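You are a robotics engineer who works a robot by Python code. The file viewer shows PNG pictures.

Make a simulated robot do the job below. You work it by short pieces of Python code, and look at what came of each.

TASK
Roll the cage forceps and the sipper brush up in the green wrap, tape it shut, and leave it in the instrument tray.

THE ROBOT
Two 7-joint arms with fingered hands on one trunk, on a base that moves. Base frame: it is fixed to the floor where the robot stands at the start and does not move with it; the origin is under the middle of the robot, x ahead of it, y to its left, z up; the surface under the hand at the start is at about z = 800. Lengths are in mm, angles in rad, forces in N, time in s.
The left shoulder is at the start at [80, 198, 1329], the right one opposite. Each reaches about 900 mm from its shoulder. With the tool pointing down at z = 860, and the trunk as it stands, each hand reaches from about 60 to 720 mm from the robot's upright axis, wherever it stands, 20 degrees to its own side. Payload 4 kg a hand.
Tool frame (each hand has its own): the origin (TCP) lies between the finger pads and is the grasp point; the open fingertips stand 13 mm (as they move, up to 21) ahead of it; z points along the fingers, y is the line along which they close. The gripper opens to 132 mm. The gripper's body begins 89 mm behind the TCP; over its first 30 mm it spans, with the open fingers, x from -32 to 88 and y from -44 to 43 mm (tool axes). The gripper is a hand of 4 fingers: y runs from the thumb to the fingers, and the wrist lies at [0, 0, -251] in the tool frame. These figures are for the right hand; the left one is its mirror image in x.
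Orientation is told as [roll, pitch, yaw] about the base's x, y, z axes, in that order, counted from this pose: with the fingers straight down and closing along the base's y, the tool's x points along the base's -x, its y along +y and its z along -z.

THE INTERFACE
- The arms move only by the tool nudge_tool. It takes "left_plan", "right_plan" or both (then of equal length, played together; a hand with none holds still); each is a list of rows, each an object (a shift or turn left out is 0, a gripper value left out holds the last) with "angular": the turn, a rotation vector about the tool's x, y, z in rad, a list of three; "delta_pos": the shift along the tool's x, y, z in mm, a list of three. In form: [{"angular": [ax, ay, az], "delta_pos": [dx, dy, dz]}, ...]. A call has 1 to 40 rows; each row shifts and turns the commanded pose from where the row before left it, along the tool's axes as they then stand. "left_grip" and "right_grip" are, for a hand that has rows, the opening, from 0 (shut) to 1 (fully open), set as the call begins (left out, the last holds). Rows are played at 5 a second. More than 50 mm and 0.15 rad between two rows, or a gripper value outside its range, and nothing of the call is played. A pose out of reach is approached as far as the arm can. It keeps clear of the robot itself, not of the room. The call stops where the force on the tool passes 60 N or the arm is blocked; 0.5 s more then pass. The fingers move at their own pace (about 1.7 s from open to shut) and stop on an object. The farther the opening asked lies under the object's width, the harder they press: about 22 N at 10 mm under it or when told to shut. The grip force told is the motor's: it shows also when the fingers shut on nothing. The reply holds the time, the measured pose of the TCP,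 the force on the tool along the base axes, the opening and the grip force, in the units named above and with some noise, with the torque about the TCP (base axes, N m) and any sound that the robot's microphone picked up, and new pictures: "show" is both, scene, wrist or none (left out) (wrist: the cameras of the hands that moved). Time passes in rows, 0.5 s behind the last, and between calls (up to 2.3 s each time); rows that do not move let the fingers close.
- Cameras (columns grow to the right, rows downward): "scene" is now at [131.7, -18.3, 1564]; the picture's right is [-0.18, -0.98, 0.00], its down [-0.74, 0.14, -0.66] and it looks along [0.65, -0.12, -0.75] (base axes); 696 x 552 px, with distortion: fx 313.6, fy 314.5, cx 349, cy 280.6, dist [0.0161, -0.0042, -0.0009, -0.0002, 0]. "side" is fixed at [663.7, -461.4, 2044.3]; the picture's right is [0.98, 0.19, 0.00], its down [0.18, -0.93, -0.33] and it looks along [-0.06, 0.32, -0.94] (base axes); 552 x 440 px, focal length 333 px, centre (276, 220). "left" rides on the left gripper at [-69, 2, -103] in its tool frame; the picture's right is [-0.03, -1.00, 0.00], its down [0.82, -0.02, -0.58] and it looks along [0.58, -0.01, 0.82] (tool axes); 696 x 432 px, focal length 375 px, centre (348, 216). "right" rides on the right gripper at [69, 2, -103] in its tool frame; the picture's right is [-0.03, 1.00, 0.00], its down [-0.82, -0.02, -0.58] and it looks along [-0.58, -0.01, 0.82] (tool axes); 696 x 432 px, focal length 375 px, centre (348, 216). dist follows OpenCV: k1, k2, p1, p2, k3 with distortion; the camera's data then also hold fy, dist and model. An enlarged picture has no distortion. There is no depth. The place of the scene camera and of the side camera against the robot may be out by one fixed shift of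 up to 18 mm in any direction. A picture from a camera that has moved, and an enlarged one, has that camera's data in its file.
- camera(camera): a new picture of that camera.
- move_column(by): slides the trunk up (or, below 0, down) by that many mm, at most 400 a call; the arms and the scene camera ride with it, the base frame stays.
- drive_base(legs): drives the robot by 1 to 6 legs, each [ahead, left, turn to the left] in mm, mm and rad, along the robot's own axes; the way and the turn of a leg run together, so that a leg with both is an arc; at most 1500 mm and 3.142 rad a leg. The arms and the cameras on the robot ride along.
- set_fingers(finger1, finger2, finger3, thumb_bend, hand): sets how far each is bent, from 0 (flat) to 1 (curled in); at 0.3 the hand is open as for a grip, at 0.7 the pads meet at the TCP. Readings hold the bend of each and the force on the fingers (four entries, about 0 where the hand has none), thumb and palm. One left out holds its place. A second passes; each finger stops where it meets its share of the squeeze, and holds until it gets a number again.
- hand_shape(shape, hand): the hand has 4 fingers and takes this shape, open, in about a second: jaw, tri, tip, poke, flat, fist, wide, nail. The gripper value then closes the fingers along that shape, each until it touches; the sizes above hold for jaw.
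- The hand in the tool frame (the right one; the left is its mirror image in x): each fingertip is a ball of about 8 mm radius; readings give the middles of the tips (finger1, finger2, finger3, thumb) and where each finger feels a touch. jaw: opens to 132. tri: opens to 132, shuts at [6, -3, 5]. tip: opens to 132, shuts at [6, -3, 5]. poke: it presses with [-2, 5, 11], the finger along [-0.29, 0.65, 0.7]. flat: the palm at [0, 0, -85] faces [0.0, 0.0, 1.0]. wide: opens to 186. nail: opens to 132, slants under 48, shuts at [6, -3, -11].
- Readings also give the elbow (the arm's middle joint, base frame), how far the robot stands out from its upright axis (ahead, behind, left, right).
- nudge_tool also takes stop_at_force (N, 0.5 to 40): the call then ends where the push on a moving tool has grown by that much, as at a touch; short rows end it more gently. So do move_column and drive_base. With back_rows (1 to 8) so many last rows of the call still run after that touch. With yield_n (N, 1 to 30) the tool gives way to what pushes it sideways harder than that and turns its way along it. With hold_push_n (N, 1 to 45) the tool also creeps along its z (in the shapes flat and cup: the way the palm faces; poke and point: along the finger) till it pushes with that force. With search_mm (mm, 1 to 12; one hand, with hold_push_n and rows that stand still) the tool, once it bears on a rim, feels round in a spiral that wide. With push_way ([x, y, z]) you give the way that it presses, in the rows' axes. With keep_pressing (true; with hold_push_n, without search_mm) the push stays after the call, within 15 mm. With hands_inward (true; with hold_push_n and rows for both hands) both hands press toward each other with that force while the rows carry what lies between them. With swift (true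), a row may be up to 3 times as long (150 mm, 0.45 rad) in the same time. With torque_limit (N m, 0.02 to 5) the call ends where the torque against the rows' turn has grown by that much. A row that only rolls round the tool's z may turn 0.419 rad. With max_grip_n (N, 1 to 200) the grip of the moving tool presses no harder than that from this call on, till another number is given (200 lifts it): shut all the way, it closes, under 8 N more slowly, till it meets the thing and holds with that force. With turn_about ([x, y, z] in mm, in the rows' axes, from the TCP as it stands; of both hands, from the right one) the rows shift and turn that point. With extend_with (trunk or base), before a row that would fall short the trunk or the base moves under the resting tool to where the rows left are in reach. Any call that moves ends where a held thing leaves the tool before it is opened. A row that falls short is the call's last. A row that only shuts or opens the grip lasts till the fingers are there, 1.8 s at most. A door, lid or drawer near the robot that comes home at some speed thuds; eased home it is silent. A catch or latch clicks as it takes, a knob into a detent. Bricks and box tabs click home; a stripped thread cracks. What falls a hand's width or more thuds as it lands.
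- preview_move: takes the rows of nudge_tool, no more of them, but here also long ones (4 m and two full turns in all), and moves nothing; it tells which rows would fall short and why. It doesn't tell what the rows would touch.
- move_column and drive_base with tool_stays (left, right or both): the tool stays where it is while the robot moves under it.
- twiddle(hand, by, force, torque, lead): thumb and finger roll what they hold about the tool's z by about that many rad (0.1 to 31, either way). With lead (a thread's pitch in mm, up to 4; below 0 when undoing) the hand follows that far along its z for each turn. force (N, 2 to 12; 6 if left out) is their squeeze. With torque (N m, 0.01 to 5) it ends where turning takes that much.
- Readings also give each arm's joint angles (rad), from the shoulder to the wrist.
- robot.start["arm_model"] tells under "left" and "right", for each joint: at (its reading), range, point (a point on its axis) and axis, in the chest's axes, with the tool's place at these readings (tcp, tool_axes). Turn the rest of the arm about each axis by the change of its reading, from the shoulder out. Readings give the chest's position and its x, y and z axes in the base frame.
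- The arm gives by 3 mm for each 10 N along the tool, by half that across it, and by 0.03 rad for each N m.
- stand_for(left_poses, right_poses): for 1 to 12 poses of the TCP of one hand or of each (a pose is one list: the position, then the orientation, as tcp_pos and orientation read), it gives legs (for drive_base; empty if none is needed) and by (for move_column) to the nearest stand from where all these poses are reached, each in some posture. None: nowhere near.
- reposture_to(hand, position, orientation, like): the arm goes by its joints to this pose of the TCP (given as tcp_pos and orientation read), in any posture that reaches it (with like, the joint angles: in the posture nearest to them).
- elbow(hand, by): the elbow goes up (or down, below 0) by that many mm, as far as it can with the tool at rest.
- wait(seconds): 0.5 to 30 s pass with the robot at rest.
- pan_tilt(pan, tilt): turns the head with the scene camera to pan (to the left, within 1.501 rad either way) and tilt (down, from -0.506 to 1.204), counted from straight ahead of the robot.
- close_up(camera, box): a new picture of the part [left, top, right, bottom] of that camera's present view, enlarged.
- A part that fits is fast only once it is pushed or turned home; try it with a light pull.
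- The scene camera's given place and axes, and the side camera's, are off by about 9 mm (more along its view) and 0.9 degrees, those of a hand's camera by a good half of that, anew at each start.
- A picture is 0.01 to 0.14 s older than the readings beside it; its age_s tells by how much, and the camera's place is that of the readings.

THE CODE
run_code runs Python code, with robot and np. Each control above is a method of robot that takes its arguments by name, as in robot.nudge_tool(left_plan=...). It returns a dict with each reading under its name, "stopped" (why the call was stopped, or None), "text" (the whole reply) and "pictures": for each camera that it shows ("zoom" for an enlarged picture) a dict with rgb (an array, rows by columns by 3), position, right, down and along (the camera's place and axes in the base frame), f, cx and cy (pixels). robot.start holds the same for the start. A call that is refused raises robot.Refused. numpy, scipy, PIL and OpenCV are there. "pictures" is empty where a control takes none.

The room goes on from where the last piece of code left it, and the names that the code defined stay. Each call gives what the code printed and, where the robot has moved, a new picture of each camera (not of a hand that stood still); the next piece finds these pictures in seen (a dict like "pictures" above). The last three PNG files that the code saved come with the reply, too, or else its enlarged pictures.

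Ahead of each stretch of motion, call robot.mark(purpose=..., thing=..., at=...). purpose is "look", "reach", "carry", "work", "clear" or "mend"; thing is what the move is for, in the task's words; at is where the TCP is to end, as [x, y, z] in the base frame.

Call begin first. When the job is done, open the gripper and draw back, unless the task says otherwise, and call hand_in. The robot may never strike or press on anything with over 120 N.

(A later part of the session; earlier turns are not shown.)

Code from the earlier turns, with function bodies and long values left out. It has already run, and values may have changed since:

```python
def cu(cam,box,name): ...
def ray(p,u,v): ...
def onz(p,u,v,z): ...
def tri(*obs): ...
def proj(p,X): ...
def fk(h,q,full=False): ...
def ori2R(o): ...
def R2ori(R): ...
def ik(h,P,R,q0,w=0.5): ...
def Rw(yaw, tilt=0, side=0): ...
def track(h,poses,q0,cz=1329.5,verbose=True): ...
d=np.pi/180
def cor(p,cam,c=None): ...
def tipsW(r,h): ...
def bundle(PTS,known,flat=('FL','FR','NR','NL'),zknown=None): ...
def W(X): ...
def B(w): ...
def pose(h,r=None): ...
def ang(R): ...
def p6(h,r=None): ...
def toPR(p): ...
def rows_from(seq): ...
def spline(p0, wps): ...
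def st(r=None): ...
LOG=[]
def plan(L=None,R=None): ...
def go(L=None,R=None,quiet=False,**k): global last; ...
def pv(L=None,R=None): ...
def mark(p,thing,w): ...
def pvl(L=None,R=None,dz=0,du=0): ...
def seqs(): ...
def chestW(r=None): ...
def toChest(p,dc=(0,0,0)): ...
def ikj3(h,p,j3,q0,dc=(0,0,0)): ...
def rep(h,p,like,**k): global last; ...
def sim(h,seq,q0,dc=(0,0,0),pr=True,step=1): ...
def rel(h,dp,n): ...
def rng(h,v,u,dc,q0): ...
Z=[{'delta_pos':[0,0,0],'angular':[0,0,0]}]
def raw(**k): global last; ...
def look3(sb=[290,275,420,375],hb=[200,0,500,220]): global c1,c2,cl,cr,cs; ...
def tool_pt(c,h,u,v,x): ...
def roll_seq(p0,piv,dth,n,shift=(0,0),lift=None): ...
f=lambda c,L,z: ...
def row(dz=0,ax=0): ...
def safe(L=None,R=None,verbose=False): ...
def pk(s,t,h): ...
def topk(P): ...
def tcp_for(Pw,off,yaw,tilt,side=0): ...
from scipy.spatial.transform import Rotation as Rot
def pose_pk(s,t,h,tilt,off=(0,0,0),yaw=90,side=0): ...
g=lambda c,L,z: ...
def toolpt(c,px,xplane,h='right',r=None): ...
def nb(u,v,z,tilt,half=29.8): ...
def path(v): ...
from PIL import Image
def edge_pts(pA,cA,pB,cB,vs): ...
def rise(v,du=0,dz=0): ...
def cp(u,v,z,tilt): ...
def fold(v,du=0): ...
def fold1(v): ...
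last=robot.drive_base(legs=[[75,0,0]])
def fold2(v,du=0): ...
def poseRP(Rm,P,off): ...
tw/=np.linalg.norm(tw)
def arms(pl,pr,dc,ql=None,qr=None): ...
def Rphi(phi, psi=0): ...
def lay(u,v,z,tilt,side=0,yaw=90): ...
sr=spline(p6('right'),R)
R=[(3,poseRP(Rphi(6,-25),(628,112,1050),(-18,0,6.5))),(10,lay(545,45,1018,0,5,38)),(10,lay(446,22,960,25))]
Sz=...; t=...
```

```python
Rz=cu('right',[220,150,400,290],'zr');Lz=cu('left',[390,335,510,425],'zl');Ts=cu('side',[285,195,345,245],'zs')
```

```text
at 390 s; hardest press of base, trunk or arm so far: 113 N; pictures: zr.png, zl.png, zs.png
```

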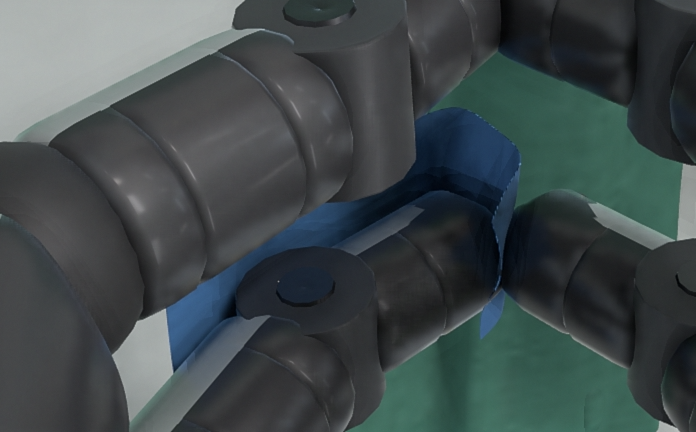

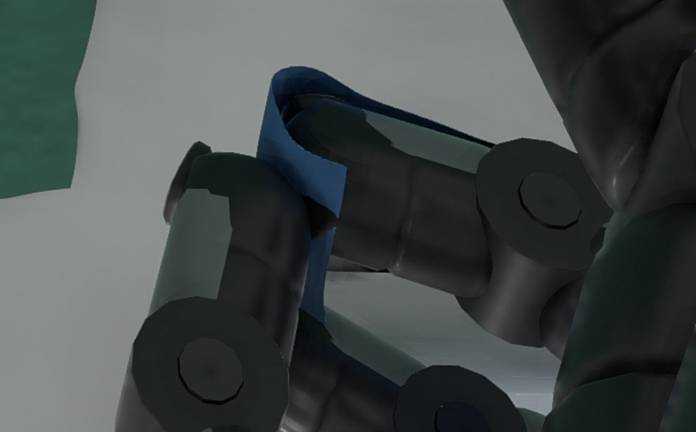

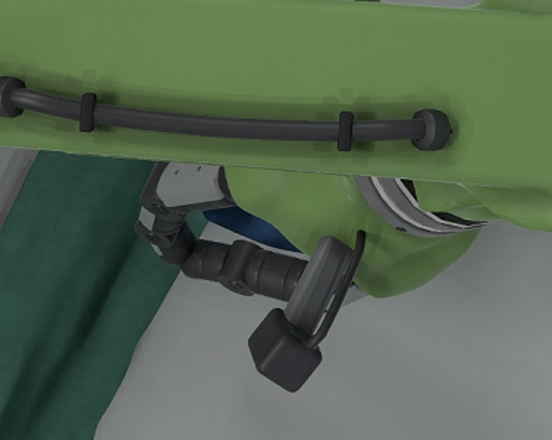

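```python
Rzk=cor(Rz,'right');Lzk=cor(Lz,'left');Szk=cor(Sz,'scene')
Pt,Rt_=pose('right')
tool=lambda X:(Rt_.T@(W(X)-Pt)).round(1)
def ray_plane(p,uv,q,uv1,uv2):
    o,dd=ray(p,*uv);o2,d1=ray(q,*uv1);_,d2=ray(q,*uv2);n=np.cross(d1,d2)
    return o+dd*((o2-o)@n)/(dd@n)
x=ray_plane(Szk,(362,82),Rzk,(165,310),(176,372));print('free end right corner',W(x).round(1),tool(x))
x,e=tri((Rzk,480,340),(Lzk,347,167));print('short end left',W(x).round(1),tool(x),e)
x,e=tri((Rzk,480,340),(Lzk,347,167),(Szk,274,184));print('short end left',W(x).round(1),tool(x),e)
def onx(p,uv,xx):
    o,dd=ray(p,*uv);a=tool(o).astype(float);b=Rt_.T@(W(o+dd)-W(o));return (a+b*(xx-a[0])/b[0]).round(1)
for xx in (-2,):
    print([onx(Rzk,uv,xx).tolist() for uv in [(497,288),(495,230),(520,165),(510,140),(470,108),(420,116),(330,203),(200,285)]])
for xx in (-27,):
    print([onx(Lzk,uv,xx).tolist() for uv in [(347,167),(300,148),(280,110),(280,75),(305,66),(360,93),(490,141)]])
print(last['right_fingertips'],last['right_finger bends'] if 'right_finger bends' in last else [k for k in last if k.startswith('right')])
print(last['text'])
```

```text
free end right corner [486.4   1.3 972.3] [  2.2 -31.5 -22.3]
short end left [448.5  32.8 962.8] [-29.3  -1.2   2.5] [0.4, 0.4]
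short end left [449.1  32.4 963.3] [-28.8  -1.6   1.8] [0.8, 0.8, 1.1]
[[-2.0, 1.4, -18.8], [-2.0, 1.4, -9.1], [-2.0, 4.5, 3.3], [-2.0, 3.5, 8.6], [-2.0, -1.3, 16.2], [-2.0, -7.6, 14.6], [-2.0, -17.1, -3.4], [-2.0, -29.3, -17.2]]
[[-27.0, -2.9, 3.4], [-27.0, 0.5, 7.5], [-27.0, -0.3, 12.4], [-27.0, -3.0, 16.2], [-27.0, -6.5, 16.0], [-27.0, -10.2, 10.4], [-27.0, -19.9, -0.7]]
[[18.4, 5.3, 5.9], [-17.7, 8.0, 7.0], [-17.7, -6.2, 7.5], [19.1, -5.7, 5.4]] ['right_tcp_pos', 'right_orientation', 'right_ft_force', 'right_moment', 'right_gripper_width', 'right_grip_force', 'right_shape', 'right_bend', 'right_finger forces', 'right_fingertips', 'right_joint angles', 'right_elbow', "right joints allow a turn about the tool's z of"]
t: 386.9
left_tcp_pos: [661.3, 88.0, 974.7]
left_orientation: [0.004, 0.007, 1.321]
left_ft_force: [0.1, 0.1, 0.3]
left_moment: [-0.02, 0.03, 0.0]
left_gripper_width: 65.0
left_grip_force: 0.1
left_shape: jaw
left_bend: [0.5, 0.5, 0.5, 0.5]
left_finger forces: [0.1, 0.0, 0.0, 0.0, 0.0, 0.0]
left_fingertips: [[-18.0, 40.6, 5.4], [18.0, 40.7, 5.9], [18.3, -40.8, 5.3], [-18.2, -41.0, 5.4]]
left_joint angles: [-0.257, -0.49, 1.18, 1.302, 2.047, 2.644, -0.836]
left_elbow: [405.5, 231.3, 1135.4]
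right_tcp_pos: [684.7, -56.1, 965.6]
right_orientation: [0.441, 0.002, 1.313]
right_ft_force: [0.0, -0.8, 0.4]
right_moment: [0.01, -0.01, -0.03]
right_gripper_width: 0.0
right_grip_force: 12.4
right_shape: jaw
right_bend: [0.71, 0.7, 0.7, 0.7]
right_finger forces: [0.0, 0.0, 0.0, 0.0, 0.1, 0.0]
right_fingertips: [[18.4, 5.3, 5.9], [-17.7, 8.0, 7.0], [-17.7, -6.2, 7.5], [19.1, -5.7, 5.4]]
right_joint angles: [-0.33, 0.33, 0.887, 0.429, 2.0, 2.861, -0.918]
right_elbow: [480.3, -106.2, 1208.6]
right joints allow a turn about the tool's z of: [3.84, -2.269]
trunk travel left (down, up): [-798.0, 42.0]
robot x, y, heading: [228.5, 90.1, -0.253]
stands out: [649.0, 275.0, 284.0, 283.0]
chest position: [232.5, 88.3, 1389.1]
chest axes: [[0.9677, -0.2521, -0.0025], [0.2521, 0.9677, -0.0004], [0.0026, -0.0002, 1.0]]
head pan, tilt: [0.0, 0.998]
hardest press of base, trunk or arm so far: 113 N
stops so far: 3
at 390 s; hardest press of base, trunk or arm so far: 113 N; pictures: none, as the robot has not moved
```

```python
Q=cor(robot.close_up(camera='scene',box=[290,185,370,255])['pictures']['zoom'],'scene')
prev=[r for r in LOG if abs(r['t']-376.6)<0.05][0]
dC=np.array(prev['chest position'])-np.array(last['chest position']) if 'chest position' in last else None
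print(dC,[k for k in last if 'chest' in k])
Q2=dict(Q);Q2['position']=Q['position']+(dC if dC is not None else 0)
Gp=np.array([636.8,120.5,1034.6]);E=np.array([644,131,954.]);dirn=(E-Gp)/np.linalg.norm(E-Gp)
for s in (-10,0,30,50,62,70,81):
    print(s,proj(Q2,B(Gp+dirn*s+12*tw)).round(0),proj(Q2,B(Gp+dirn*s-12*tw)).round(0))
print('blade corners',proj(Q2,B((675,110,970))).round(0),proj(Q2,B((608,128,968))).round(0))
```

```text
[-0.9 -0.5  7.5] ['chest position', 'chest axes']
-10 [271. 187.] [249. 240.]
0 [270. 207.] [248. 260.]
30 [266. 266.] [245. 318.]
50 [264. 303.] [243. 355.]
62 [263. 325.] [242. 376.]
70 [262. 339.] [242. 390.]
81 [261. 358.] [241. 409.]
blade corners [312. 286.] [250. 438.]
at 392 s; hardest press of base, trunk or arm so far: 113 N; pictures: 564_zoom.png
```

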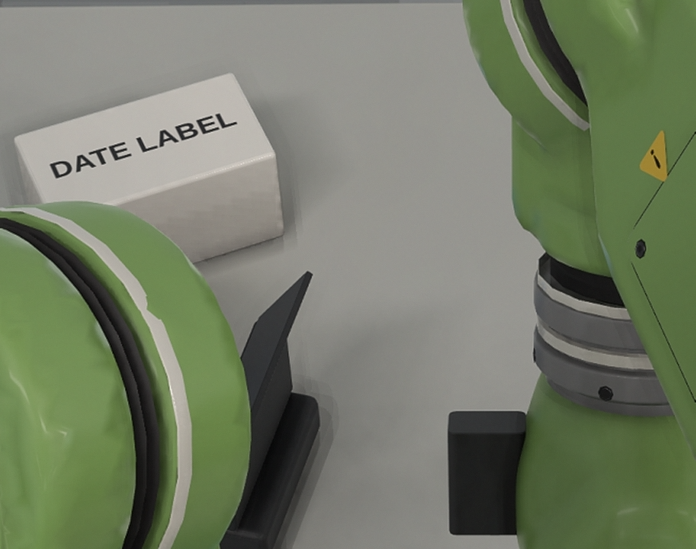

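```python
R=[(6,lay(472,22,912,20))]
t=robot.preview_move(**plan(None,R))['text'];print(t)
if 'fall short' not in t:
    mark('mend','tape',R[-1][1])
    go(None,R,quiet=True)
    Rz=cu('right',[220,150,400,290],'zr0');Lz=cu('left',[370,270,520,400],'zl0')
    st()
```

```text
every row is in reach
right fingertips at the last pose, as now bent (base frame): [[698.0, -77.0, 914.0], [704.0, -41.0, 914.0], [717.0, -45.0, 909.0], [707.0, -80.0, 911.0]]
t 396.1 stopped None
l [388.93 136.84 974.9   90.35   0.23  -0.4 ] F [ 0.47 -0.6  -0.9 ] w 65.0 g 0.1 ff [0.0, 0.0, 0.0, 0.1, 0.1, 0.0]
   tips [[348.2, 154.6, 969.5], [348.3, 118.5, 969.3], [429.8, 118.8, 969.6], [429.8, 155.3, 969.2]] tz 5.5
r [474.54   2.85 917.2   89.72  20.05  -0.14] F [0.16 0.56 0.  ] w 0.0 g 12.1 ff [0.0, 0.0, 0.0, 0.0, 0.0, 0.0]
   tips [[467.5, -15.5, 913.5], [464.7, 20.6, 913.3], [477.9, 20.5, 908.0], [478.0, -16.3, 910.2]] tz 6.4
["right joints allow a turn about the tool's z of: [3.84, -2.443]", 'hardest press of base, trunk or arm so far: 113 N', 'stops so far: 3']
at 397 s; hardest press of base, trunk or arm so far: 113 N; pictures: scene, right, side, zr0.png, zl0.png
```

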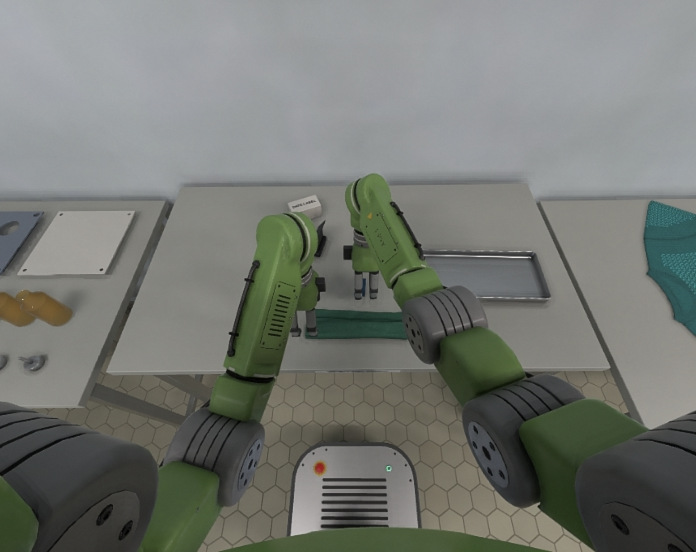

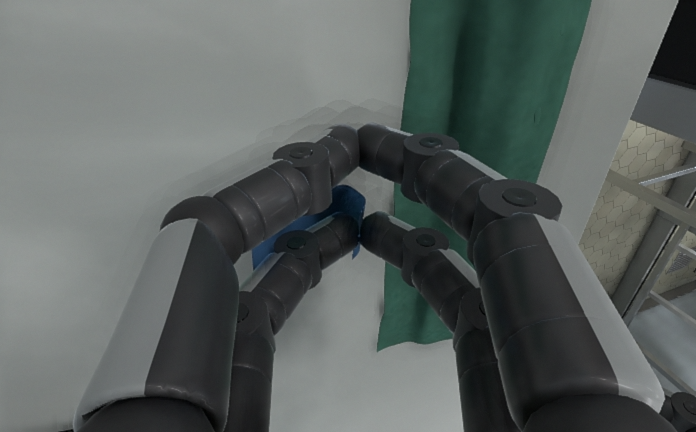

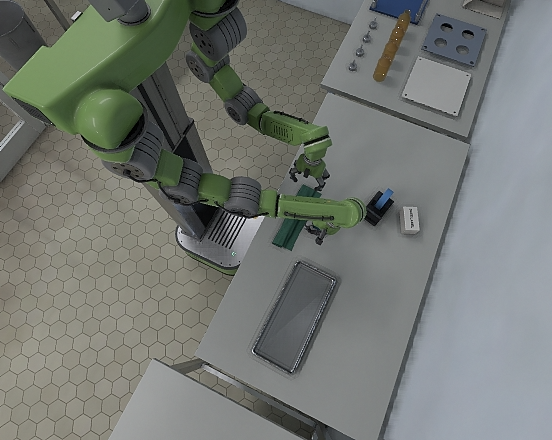

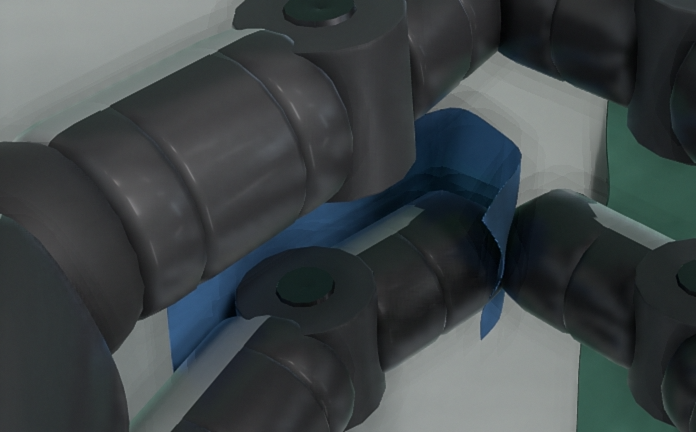

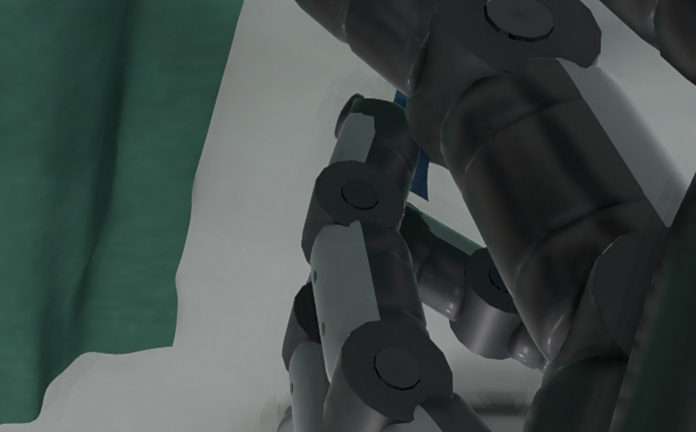

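```python
last=robot.set_fingers(finger2=0.655,hand='right');LOG.append(last);st();print(last['right_fingertips'],last['right_bend'])
Rz=cu('right',[220,150,400,290],'zr');Sz=cu('scene',[335,265,395,315],'zs')
```

```text
t 400.2 stopped None
l [389.   136.96 974.8   90.35   0.23  -0.4 ] F [ 1.27 -0.5   0.6 ] w 65.0 g 0.1 ff [0.1, 0.0, 0.0, 0.0, 0.1, 0.1]
   tips [[348.3, 154.7, 969.4], [348.4, 118.7, 969.2], [429.9, 118.9, 969.5], [429.9, 155.4, 969.1]] tz 5.5
r [474.49   3.05 917.3   89.77  19.88  -0.16] F [ 0.61  0.06 -0.6 ] w 0.0 g 0.1 ff [0.1, 0.0, 0.0, 0.0, 0.0, 0.0]
   tips [[467.4, -15.3, 913.6], [450.2, 21.2, 918.1], [463.1, 20.9, 924.5], [478.0, -16.1, 910.4]] tz 4.0
['hardest press of base, trunk or arm so far: 113 N', 'stops so far: 3']
[[18.4, 5.3, 5.9], [-18.1, 23.2, 7.5], [-17.8, 13.2, -3.0], [19.1, -5.7, 5.4]] [0.71, 0.59, 0.8, 0.7]
at 400 s; hardest press of base, trunk or arm so far: 113 N; pictures: scene, side, zr.png, zs.png
```

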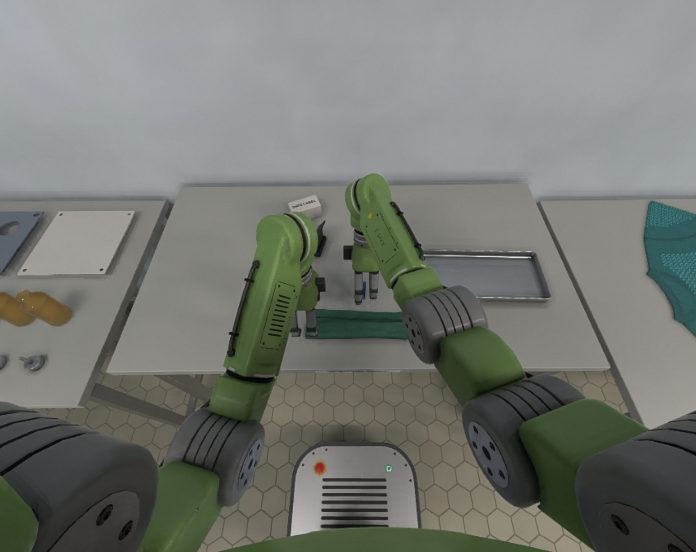

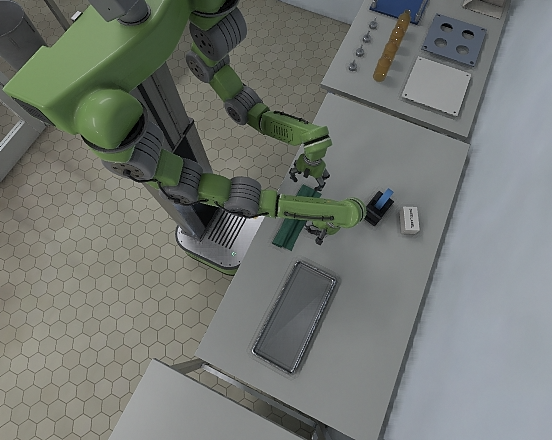

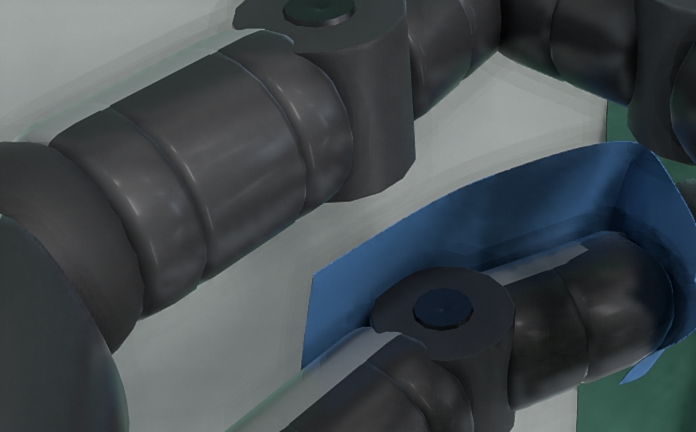

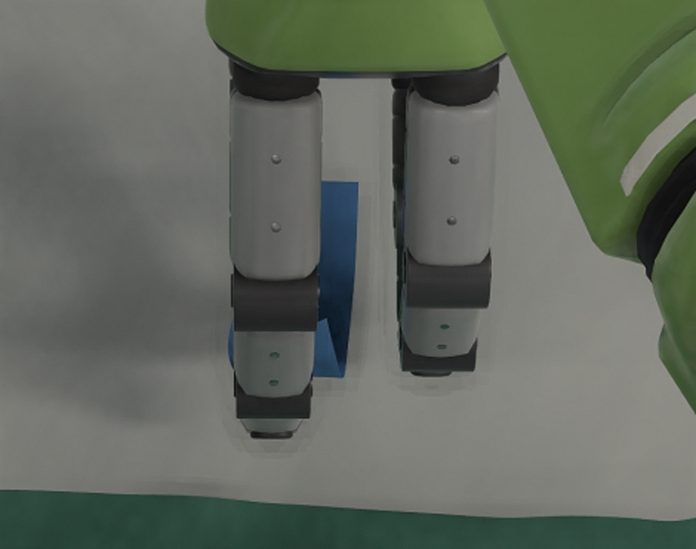

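```python
Rz=cu('right',[270,160,460,300],'zr');Lz=cu('left',[370,270,520,400],'zl')
Image.fromarray(robot.camera(camera='right')['pictures']['right']['rgb']).save('a_right.png')
print(last['text'])
```

```text
t: 400.2
left_tcp_pos: [661.0, 88.0, 974.8]
left_orientation: [0.004, 0.007, 1.321]
left_ft_force: [1.1, -0.8, 0.6]
left_mean force: [-0.02, -0.15, -0.03]
left_moment: [0.01, 0.0, -0.04]
left_gripper_width: 65.0
left_grip_force: 0.1
left_shape: jaw
left_bend: [0.5, 0.5, 0.5, 0.5]
left_finger forces: [0.1, 0.0, 0.0, 0.0, 0.1, 0.1]
left_fingertips: [[-18.0, 40.6, 5.4], [18.0, 40.7, 5.9], [18.3, -40.8, 5.3], [-18.2, -41.0, 5.4]]
left_joint angles: [-0.257, -0.489, 1.169, 1.307, 2.053, 2.639, -0.831]
left_elbow: [401.7, 234.7, 1136.2]
right_tcp_pos: [709.8, -63.2, 917.3]
right_orientation: [0.347, 0.004, 1.312]
right_ft_force: [0.6, -0.1, -0.6]
right_mean force: [-0.09, -0.23, -0.24]
right_moment: [0.02, -0.03, 0.0]
right_gripper_width: 0.0
right_grip_force: 0.1
right_shape: fingers
right_bend: [0.71, 0.59, 0.8, 0.7]
right_finger forces: [0.1, 0.0, 0.0, 0.0, 0.0, 0.0]
right_fingertips: [[18.4, 5.3, 5.9], [-18.1, 23.2, 7.5], [-17.8, 13.2, -3.0], [19.1, -5.7, 5.4]]
right_joint angles: [-0.328, 0.417, 0.592, 0.602, 2.258, 2.517, -0.641]
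right_elbow: [485.4, -104.9, 1179.2]
trunk travel left (down, up): [-799.0, 41.0]
robot x, y, heading: [228.5, 90.1, -0.253]
stands out: [652.0, 275.0, 284.0, 283.0]
chest position: [232.1, 88.8, 1391.1]
chest axes: [[0.9677, -0.252, -0.0023], [0.252, 0.9677, -0.0003], [0.0023, -0.0002, 1.0]]
head pan, tilt: [0.0, 0.998]
hardest press of base, trunk or arm so far: 113 N
stops so far: 3
at 400 s; hardest press of base, trunk or arm so far: 113 N; pictures: zr.png, zl.png, a_right.png
```

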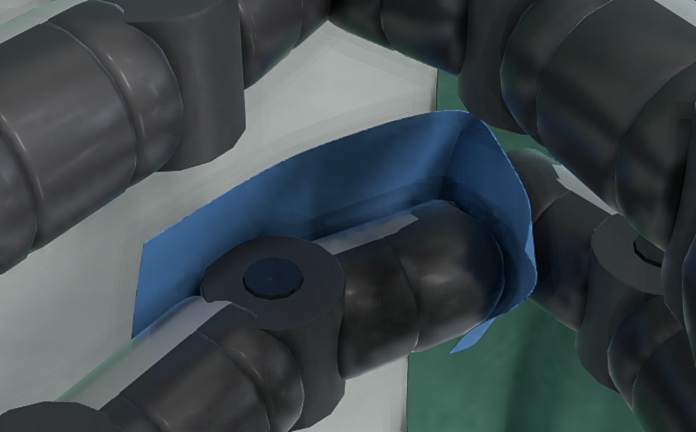

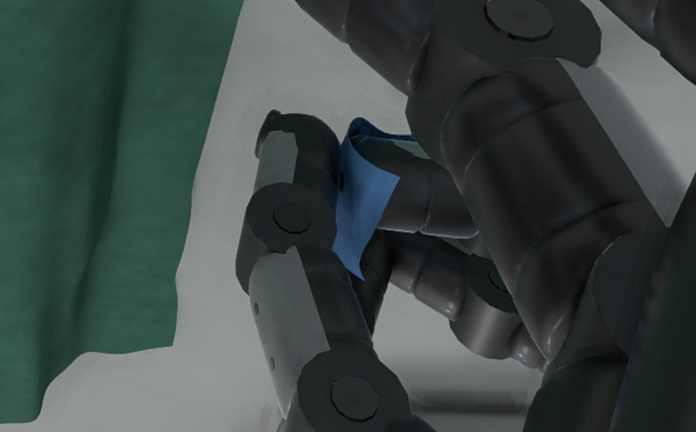

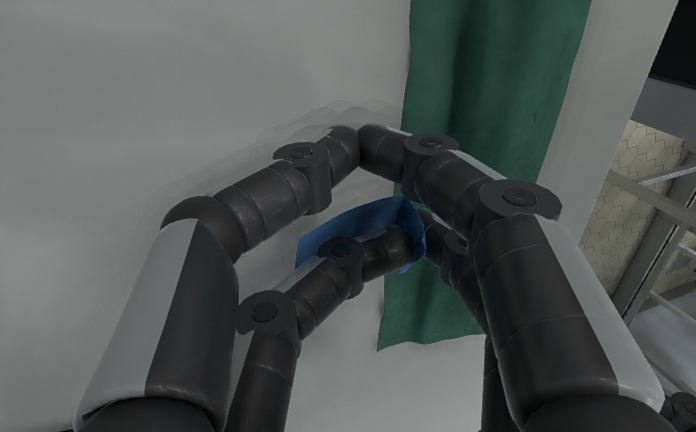

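```python
def Rz_(a): return Rot.from_euler('z',a*d).as_matrix()
def ikW(h,P,R,C,hd,q0,w=0.5):
    Rc=Rz_(hd);return ik(h,Rc.T@(np.array(P)-np.array(C)),Rc.T@R,q0,w)
C0=chestW()[0];print(C0)
ql0=np.array([-0.77,-0.73,0.4,1.89,2.11,1.13,0.7]);qr0=np.array([-0.33,0.3,0.5,1.0,2.2,2.5,1.0])
def best(h,P,R,C,hd,seeds):
    b=None
    for s in seeds:
        q,e=ikW(h,P,R,C,hd,s,0.2)
        if b is None or e<b[1]: b=(q,e)
        if e<0.5: break
    return b
for (du,dv,hd,dz) in ((0,0,0,0),(0,150,0,0),(0,250,0,0),(0,200,-20,0),(40,300,-30,0),(0,200,-20,-150),(-80,200,-20,0)):
    C=C0+[du,dv,dz];s=''
    for pa in (-20,-40,-55,-70,-90):
        s+=' | %d:'%pa
        for tl in (-50,-60):
            R=Rz_(pa)@Rw(0,tl*d,0)
            q,e=best('left',(380,40,930),R,C,hd,[ql0,ql0+[0.3,0.5,0,-0.3,0,0.3,1]])
            s+=' %.0f(%.2f)'%(e,q[4])
    print(du,dv,hd,dz,s)
```

```text
[ -26.13   29.13 1391.1 ]
0 0 0 0  | -20: 0(2.54) 0(2.33) | -40: 40(2.81) 0(0.88) | -55: 0(1.05) 0(1.28) | -70: 0(1.30) 0(1.50) | -90: 0(1.55) 0(1.74)
0 150 0 0  | -20: 0(2.18) 0(1.99) | -40: 0(2.70) 0(2.68) | -55: 36(2.81) 44(2.81) | -70: 0(0.94) 0(1.13) | -90: 0(1.28) 0(1.46)
0 250 0 0  | -20: 0(2.09) 0(1.90) | -40: 0(2.52) 0(2.41) | -55: 12(2.81) 21(2.81) | -70: 62(2.81) 0(0.89) | -90: 0(1.13) 0(1.31)
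0 200 -20 0  | -20: 0(2.02) 0(1.83) | -40: 0(2.48) 0(2.32) | -55: 12(2.81) 18(2.81) | -70: 0(0.79) 0(1.00) | -90: 0(1.20) 0(1.39)
40 300 -30 0  | -20: 0(1.86) 0(1.68) | -40: 0(2.20) 0(2.01) | -55: 0(2.59) 0(2.49) | -70: 22(2.81) 0(0.47) | -90: 0(0.96) 0(1.16)
0 200 -20 -150  | -20: 0(1.94) 0(1.82) | -40: 0(2.40) 0(2.38) | -55: 0(2.76) 2(2.81) | -70: 16(2.81) 51(2.81) | -90: 0(1.29) 0(1.42)
-80 200 -20 0  | -20: 0(2.20) 0(2.02) | -40: 0(2.72) 0(2.71) | -55: 37(2.81) 0(0.67) | -70: 0(0.93) 0(1.12) | -90: 0(1.27) 0(1.45)
at 400 s; hardest press of base, trunk or arm so far: 113 N; pictures: none, as the robot has not moved
```

```python
q=None
for tl in (-60,-70,-80):
  for yaw in (180,90,0,-90):
    R=Rz_(-90)@Rw(yaw*d,tl*d,0)
    q,e=best('left',(380,35,960),R,C0,0,[np.array([-0.3,0,0.5,1.2,1.7,-1.5,s]) for s in (0,1.5,-1.5,2.8,-2.8)])
    pts=fk('left',q,True)[2]
    print(tl,yaw,q,round(e,1),'J3',pts[2].round(0),'J4',pts[3].round(0),'wrist',pts[5].round(0))
```

```text
-60 180 [ 0.08 -0.2   0.32  1.63  1.81 -2.15 -2.27] 0.0 J3 [  44.  195. -165.] J4 [ 100.  200. -327.] wrist [ 406.  224. -305.]
-60 90 [ 0.08 -0.59  1.15  0.98  1.7  -1.99  2.17] 0.0 J3 [ -17.  191. -139.] J4 [ 103.  200. -262.] wrist [ 406.  224. -305.]
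-60 0 [ 0.08 -0.42  0.76  1.32  1.76 -2.08  0.75] 0.0 J3 [   8.  193. -153.] J4 [ 100.  200. -299.] wrist [ 406.  224. -305.]
-60 -90 [ 0.08 -0.28  0.49  1.52  1.79 -2.13 -0.74] 0.0 J3 [  30.  194. -161.] J4 [ 100.  200. -318.] wrist [ 406.  224. -305.]
-70 180 [ 0.13 -0.17  0.28  1.52  1.96 -2.13 -2.4 ] 0.0 J3 [  48.  194. -165.] J4 [ 102.  201. -328.] wrist [ 406.  242. -345.]
-70 90 [ 0.13 -0.51  1.04  0.92  1.88 -2.03  2.09] 0.0 J3 [  -5.  187. -146.] J4 [ 110.  202. -273.] wrist [ 406.  242. -345.]
-70 0 [ 0.13 -0.36  0.67  1.24  1.93 -2.09  0.65] 0.0 J3 [  18.  190. -157.] J4 [ 104.  202. -306.] wrist [ 406.  242. -345.]
-70 -90 [ 0.13 -0.24  0.43  1.42  1.95 -2.12 -0.85] 0.0 J3 [  36.  193. -163.] J4 [ 102.  201. -321.] wrist [ 406.  242. -345.]
-80 180 [ 0.17 -0.13  0.23  1.39  2.12 -2.13 -2.51] 0.0 J3 [  55.  194. -166.] J4 [ 109.  203. -329.] wrist [ 406.  253. -387.]
-80 90 [ 0.17 -0.41  0.9   0.85  2.07 -2.09  2.03] 0.0 J3 [  11.  187. -154.] J4 [ 121.  205. -285.] wrist [ 406.  253. -387.]
-80 0 [ 0.17 -0.28  0.56  1.15  2.1  -2.12  0.57] 0.0 J3 [  31.  190. -161.] J4 [ 112.  204. -312.] wrist [ 406.  253. -387.]
-80 -90 [ 0.17 -0.19  0.36  1.3   2.11 -2.13 -0.96] 0.0 J3 [  46.  193. -165.] J4 [ 110.  203. -324.] wrist [ 406.  253. -387.]
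at 400 s; hardest press of base, trunk or arm so far: 113 N; pictures: none, as the robot has not moved
```

```python
def LP(u,v,z,tilt=0,side=4): return pose_pk(u,v,z-881,tilt,(18,0,6),90,side)
def RP(u,v,z,tilt=0,side=-8): return pose_pk(u,v,z-881,tilt,(18,0,6),-90,side)
print(LP(404,138,915),RP(398,-93,915))
L=[(12,[395,148,965,90,0,2]),(14,LP(404,138,918))]
R=[(4,[468,0,950,80,12,0]),(10,[430,-55,965,-2,2,-3]),(12,RP(398,-93,918))]
arc=lambda F,v,u0:[(4,F(u0,v,890)),(3,F(u0-10,v,906,-3)),(3,F(u0-32,v,916,-10)),(3,F(u0-55,v,906,-17)),(3,F(u0-66,v,893,-22))]
print(max(np.linalg.norm(r['angular']) for r in plan(None,R)['right_plan']))
print(safe(L,R))
for h,w in (('left',L+arc(LP,138,404)),('right',R+arc(RP,-93,398))):
    o=sim(h,spline(p6(h),w),last[h+'_joint angles'],step=6)
```

```text
[404.   155.54 922.24  90.     0.     4.  ] [ 398.   -109.99  923.45  -90.      0.     -8.  ]
0.1717443934280979
left J3y 213 margin 32 err 0.0 end q [-0.25 -0.37  0.97  1.28  2.13  2.44 -0.72]
right J3y 175 margin 19 err 0.0 end q [-0.26 -0.13  0.48  1.66  1.77  2.78  2.12]
True
0 [389. 137. 975.  90.   0.  -0.] [-0.26 -0.48  1.17  1.29  2.05  2.64 -0.83] 0.0 J3 [   2.  217. -149.] J4 [ 133.  183. -255.]
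6 [392. 143. 972.  90.   0.   1.] [-0.25 -0.47  1.16  1.28  2.04  2.62 -0.84] 0.0 J3 [   3.  217. -150.] J4 [ 134.  183. -256.]
12 [395. 148. 965.  90.   0.   2.] [-0.25 -0.45  1.13  1.28  2.04  2.6  -0.83] 0.0 J3 [   5.  216. -151.] J4 [ 135.  183. -258.]
18 [400. 152. 953.  90.   0.   3.] [-0.25 -0.42  1.08  1.27  2.06  2.55 -0.8 ] 0.0 J3 [  10.  215. -153.] J4 [ 138.  182. -263.]
24 [404. 155. 934.  90.   0.   4.] [-0.25 -0.38  1.    1.28  2.11  2.47 -0.74] 0.0 J3 [  16.  213. -156.] J4 [ 139.  182. -271.]
30 [404. 156. 897.  90.   0.   4.] [-0.25 -0.34  0.87  1.29  2.21  2.33 -0.63] 0.0 J3 [  23.  211. -158.] J4 [ 136.  183. -285.]
36 [371. 156. 923.  90. -10.   4.] [-0.31 -0.57  0.87  1.62  2.23  2.21 -0.5 ] 0.0 J3 [ -11.  226. -141.] J4 [  69.  200. -291.]
42 [335. 156. 900.  90. -22.   4.] [-0.44 -0.75  0.66  1.89  2.36  1.79 -0.12] 0.0 J3 [ -27.  246. -123.] J4 [  -8.  238. -294.]
0 [474.   3. 917.  90.  20.  -0.] [-0.32  0.43  0.57  0.59  2.27  2.51 -0.64] 0.0 J3 [ 143. -175. -152.] J4 [ 296. -123. -210.]
6 [462.  -6. 955.  69.   9.  -0.] [-0.34  0.12  0.83  0.89  2.1   2.65 -0.38] 0.0 J3 [  95. -190. -166.] J4 [ 244. -137. -234.]
12 [437. -43. 964.  15.   3.  -2.] [-0.32 -0.07  0.81  1.24  1.87  2.81  0.37] 0.0 J3 [  65. -201. -167.] J4 [ 199. -156. -266.]
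18 [416. -78. 959. -39.   1.  -5.] [-0.29 -0.2   0.83  1.38  1.81  2.81  1.25] 0.0 J3 [  44. -207. -164.] J4 [ 168. -170. -278.]
24 [ 399. -107.  936.  -86.    0.   -8.] [-0.26 -0.18  0.59  1.6   1.76  2.8   2.03] 0.0 J3 [  47. -205. -165.] J4 [ 145. -179. -304.]
30 [ 398. -110.  898.  -90.    0.   -8.] [-0.26 -0.1   0.37  1.67  1.94  2.59  2.29] 0.0 J3 [  60. -201. -167.] J4 [ 137. -181. -319.]
36 [ 365. -110.  924.  -90.  -10.   -8.] [-0.33 -0.29  0.35  1.97  1.99  2.46  2.45] 0.0 J3 [  30. -213. -160.] J4 [  75. -198. -326.]
42 [ 329. -110.  901.  -90.  -22.   -8.] [-0.46 -0.47  0.16  2.2   2.21  1.95  2.94] 0.0 J3 [   8. -231. -149.] J4 [  -7. -239. -320.]
at 400 s; hardest press of base, trunk or arm so far: 113 N; pictures: scene, side
```

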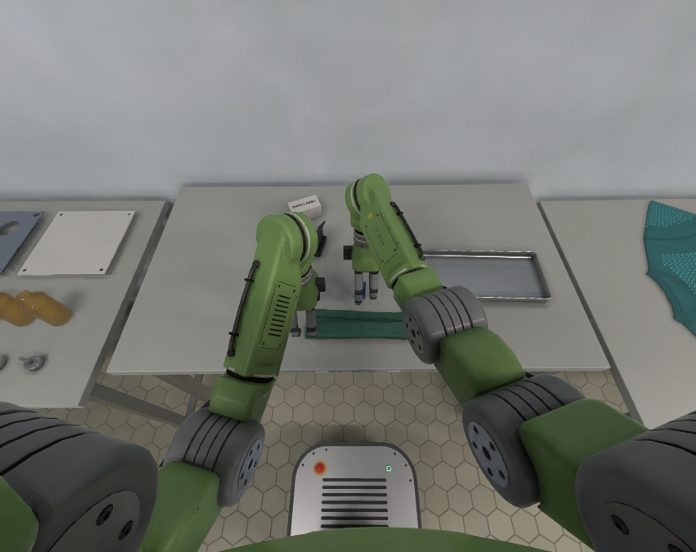

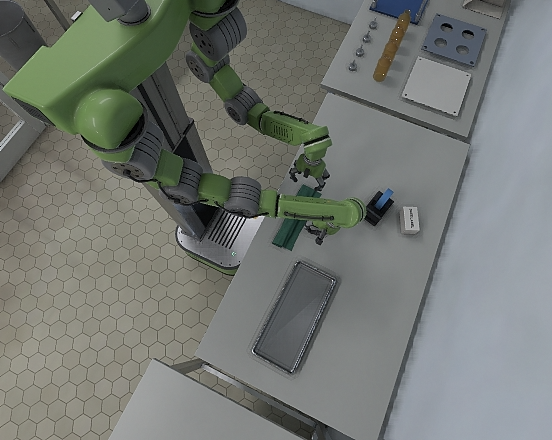

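```python
L=[(15,[395,148,962,90,0,2]),(15,LP(404,138,918))]
R=[(4,[468,0,945,80,12,0]),(13,[430,-55,955,-4,1,-2]),(13,RP(398,-93,918))]
print(max(np.linalg.norm(r['angular']) for r in plan(None,R)['right_plan']))
ok=safe(L,R);print(ok)
if ok:
    mark('reach','rear fold of the green wrap',L[-1][1])
    go(L,R,left_grip=0.14,right_grip=0.14)
    Sz=cu('scene',[295,280,425,360],'zs')
```

```text
0.1319904923243716
left J3y 213 margin 32 err 0.0 end q [-0.25 -0.37  0.97  1.28  2.13  2.44 -0.72]
right J3y 175 margin 21 err 0.0 end q [-0.26 -0.11  0.43  1.69  1.75  2.81  2.09]
True
t 407.6 stopped None
l [404.88 155.28 925.    89.9   -0.01   4.13] F [ 0.8   0.11 -0.3 ] w 18.4 g 0.1 ff [0.1, 0.0, 0.0, 0.1, 0.0, 0.0]
   tips [[388.2, 173.5, 921.8], [387.7, 137.5, 919.2], [421.7, 137.2, 918.6], [422.0, 174.2, 921.1]] tz 4.8
r [ 397.11 -108.07  927.8   -89.92   -0.24   -8.08] F [-0.04 -0.63  0.3 ] w 18.5 g 0.2 ff [0.1, 0.0, 0.0, 0.0, 0.0, 0.0]
   tips [[414.3, -90.5, 920.5], [414.3, -127.1, 925.5], [379.6, -125.8, 924.8], [379.8, -90.2, 920.0]] tz 5.1
["left joints allow a turn about the tool's z of: [2.443, -4.014]", "right joints allow a turn about the tool's z of: [0.873, -5.585]", 'hardest press of base, trunk or arm so far: 113 N', 'stops so far: 3']
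at 408 s; hardest press of base, trunk or arm so far: 113 N; pictures: scene, right, left, side, zs.png
```

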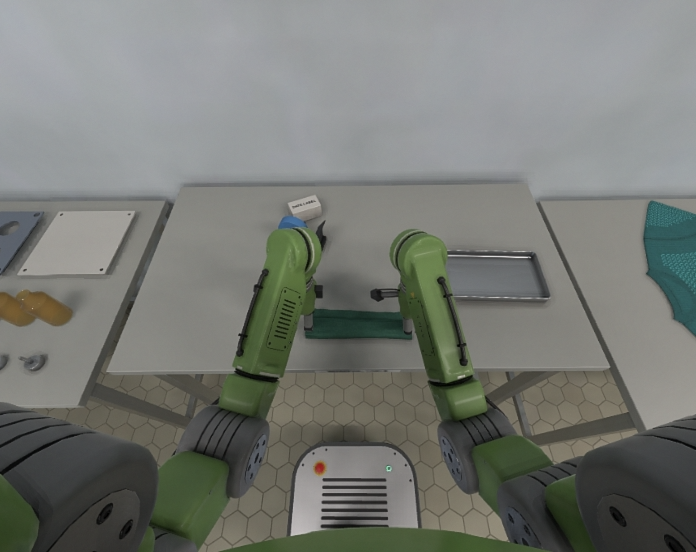

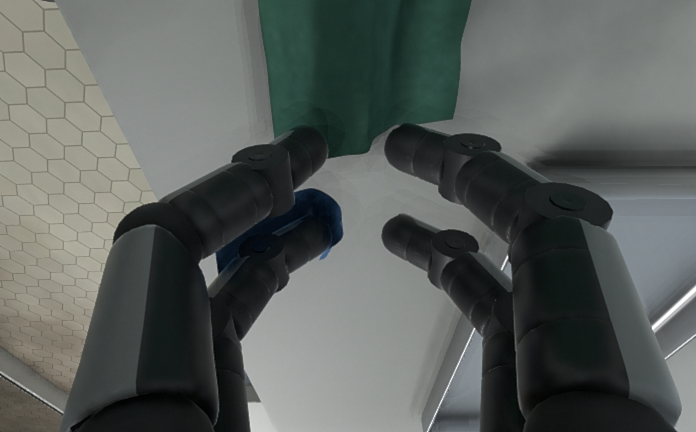

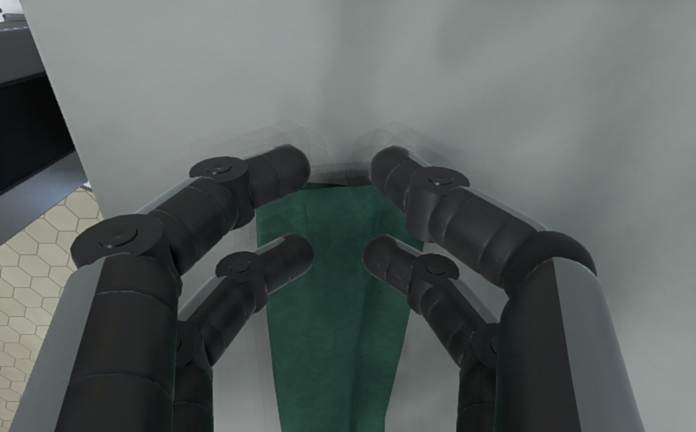

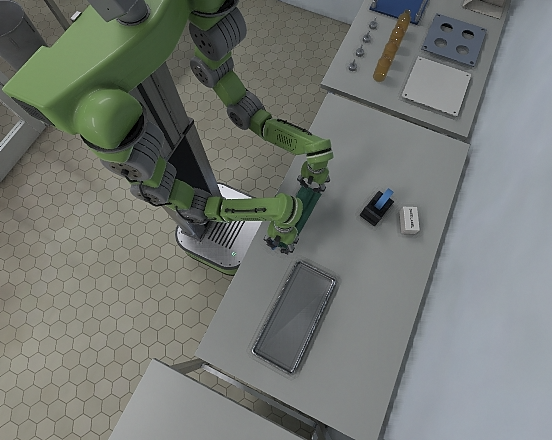

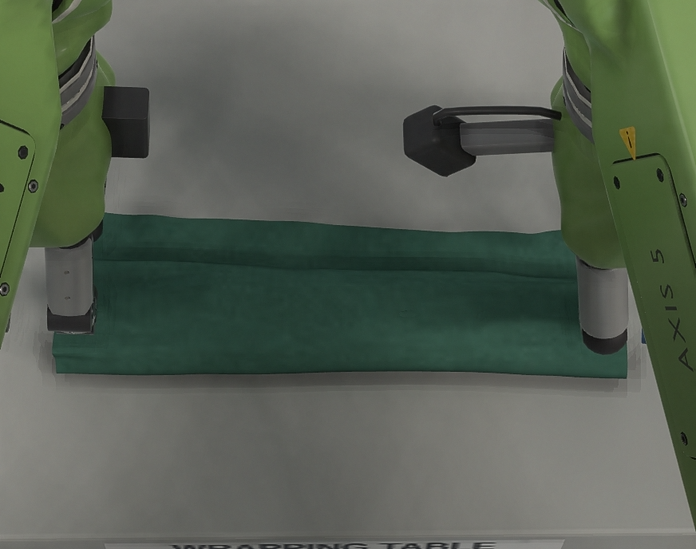

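```python
Lz=cu('left',[250,140,440,260],'zl');Rz=cu('right',[260,60,480,200],'zr')
L7=cor(seen['left'],'left');R7=cor(seen['right'],'right')
for z in (883,889,896):
    print(z,'L rear',f(L7,[(346,186),(360,186)],z),'R edge',f(R7,[(335,157),(368,152),(375,138),(390,128),(455,118)],z))
print('tail crease R',f(R7,[(385,60),(382,110)],884),'L',f(L7,[(372,300),(360,380)],884))
for h,p,P in (('L',L7,[(387,138,886),(421,138,884)]),('R',R7,[(381,-93,886),(415,-93,884)])):
    print(h,[proj(p,B(x)).round(0) for x in P])
```

```text
883 L rear [[407.0, 150.0], [414.0, 150.0]] R edge [[388.0, -121.0], [403.0, -119.0], [406.0, -112.0], [412.0, -107.0], [439.0, -103.0]]
889 L rear [[407.0, 153.0], [413.0, 153.0]] R edge [[388.0, -117.0], [403.0, -115.0], [406.0, -108.0], [412.0, -103.0], [438.0, -99.0]]
896 L rear [[407.0, 156.0], [413.0, 157.0]] R edge [[389.0, -112.0], [402.0, -110.0], [405.0, -103.0], [411.0, -99.0], [435.0, -95.0]]
tail crease R [[409.0, -77.0], [408.0, -98.0]] L [[423.0, 82.0], [419.0, 12.0]]
L [array([300., 211.]), array([375., 210.])]
R [array([314., 103.]), array([399.,  99.])]
at 408 s; hardest press of base, trunk or arm so far: 113 N; pictures: zl.png, zr.png
```

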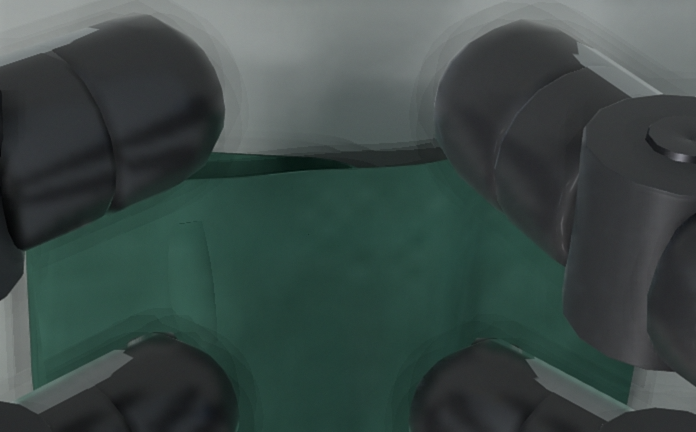

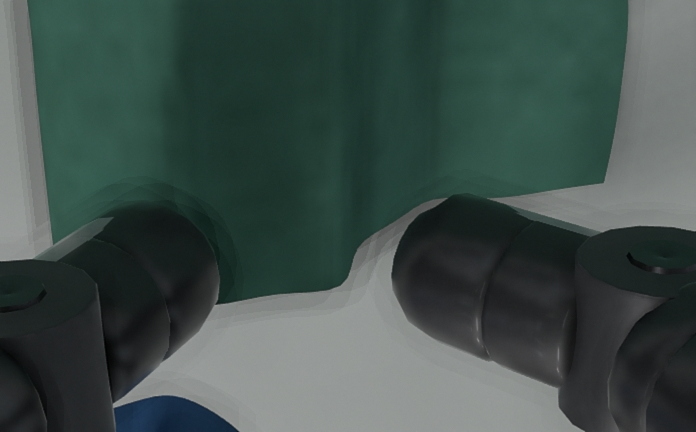

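```python
L=[(7,LP(408,138,892))];R=[(7,RP(400.5,-93.5,892))]
mark('reach','rear fold of the green wrap',L[-1][1])
go(L,R,left_grip=0.17,right_grip=0.17,stop_at_force=6)
if last['stopped'] is None:
    raw(left_plan=Z*5,right_plan=Z*5,hold_push_n=2.5)
Lz=cu('left',[250,140,440,280],'zl');Rz=cu('right',[230,60,480,260],'zr')
```

```text
t 409.4 stopped stopped in row 7 (right hand): the force on the tool changed by as much as was asked; the commanded pose now lies on the row's line, as far along as the tool got
l [406.65 154.81 905.3   89.9    0.05   4.13] F [-0.    0.41  0.  ] w 22.4 g 0.0 ff [0.0, 0.1, 0.0, 0.0, 0.0, 0.0]
   tips [[388.2, 173.2, 902.0], [387.4, 137.0, 899.8], [425.9, 137.0, 899.1], [426.0, 172.8, 902.3]] tz 4.5
r [ 400.67 -108.27  909.2   -89.9     0.04   -7.85] F [ 0.1  -0.39  1.3 ] w 22.2 g 0.1 ff [0.1, 0.0, 0.0, 0.0, 0.9, 0.0]
   tips [[420.0, -91.3, 901.7], [419.8, -126.5, 906.3], [383.0, -126.7, 906.1], [381.7, -91.1, 901.0]] tz 5.4
["left joints allow a turn about the tool's z of: [2.618, -3.84]", "right joints allow a turn about the tool's z of: [0.873, -5.585]", 'hardest press of base, trunk or arm so far: 113 N', 'stops so far: 3', "stopped in row 7 (right hand): the force on the tool changed by as much as was asked; the commanded pose now lies on the row's line, as far along as the tool got"]
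at 410 s; hardest press of base, trunk or arm so far: 113 N; pictures: scene, right, left, side, zl.png, zr.png
```

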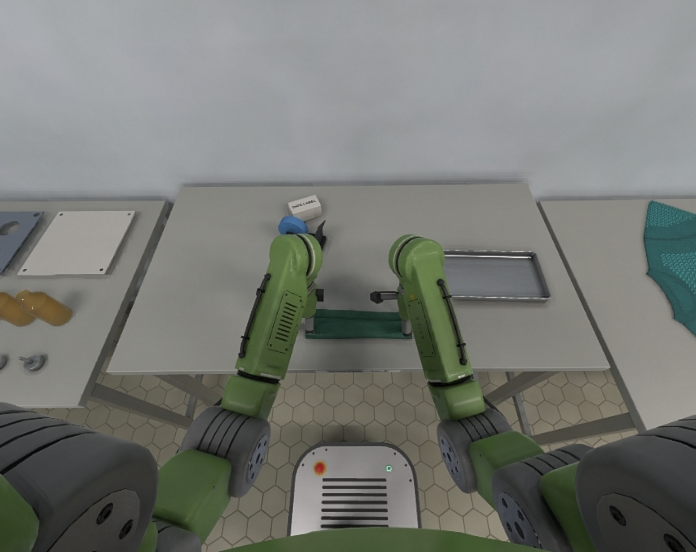

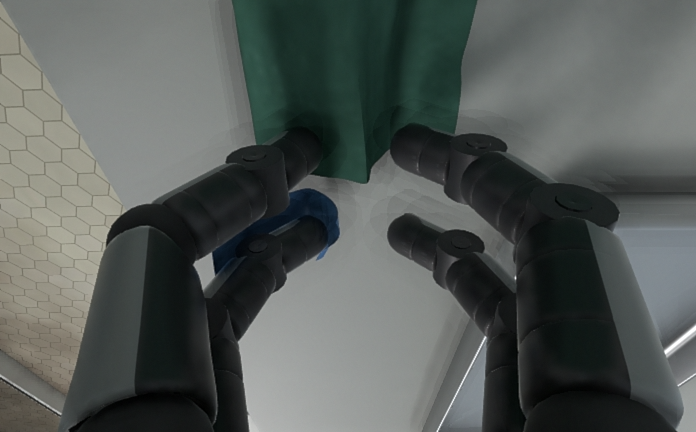

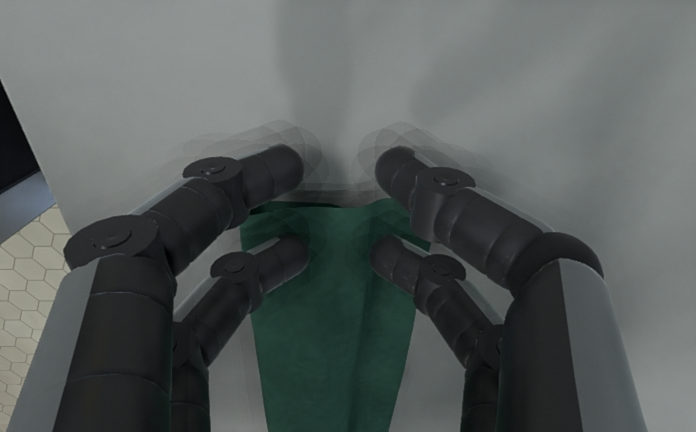

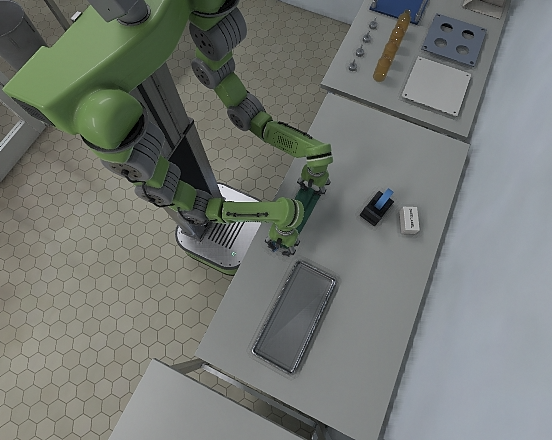

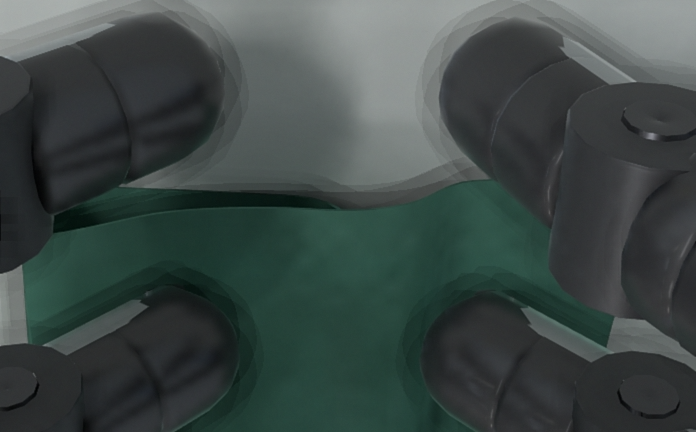

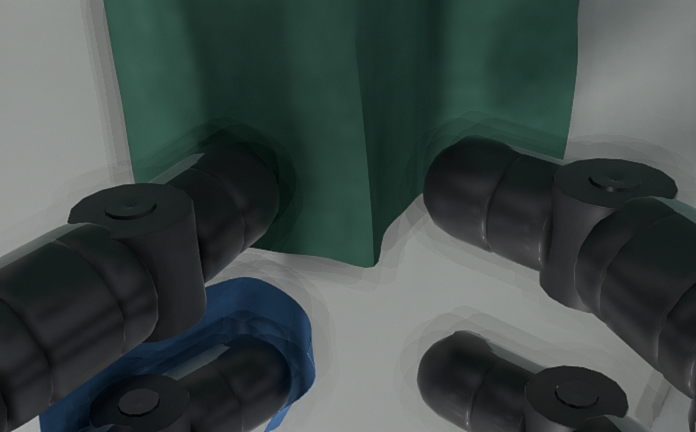

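```python
print('\n'.join(l for l in last['text'].split('\n') if l.startswith('right')))
Pt,Rt_=pose('right')
for k,v in last.items():
    if 'touch' in k: print(k,v)
```

```text
right_tcp_pos: [610.2, -152.2, 909.2]
right_orientation: [-0.001, -0.137, -1.825]
right_ft_force: [0.0, -0.4, 1.3]
right_moment: [0.01, 0.0, -0.01]
right_gripper_width: 22.2
right_grip_force: 0.1
right_shape: jaw
right_bend: [0.63, 0.63, 0.63, 0.63]
right_finger forces: [0.1, 0.0, 0.0, 0.0, 0.9, 0.0]
right_fingertips: [[17.8, 19.4, 5.1], [-17.7, 19.1, 5.3], [-17.8, -17.7, 5.6], [18.2, -18.9, 5.8]]
right_touch: [-, -, -, [23.4, -20.9, 14.0]]
right_joint angles: [-0.265, -0.005, 0.209, 1.792, 1.813, 2.733, 2.162]
right_elbow: [325.0, -124.8, 1067.8]
right joints allow a turn about the tool's z of: [0.873, -5.585]
right_touch [None, None, None, [23.4, -20.9, 14.0]]
at 410 s; hardest press of base, trunk or arm so far: 113 N; pictures: none, as the robot has not moved
```

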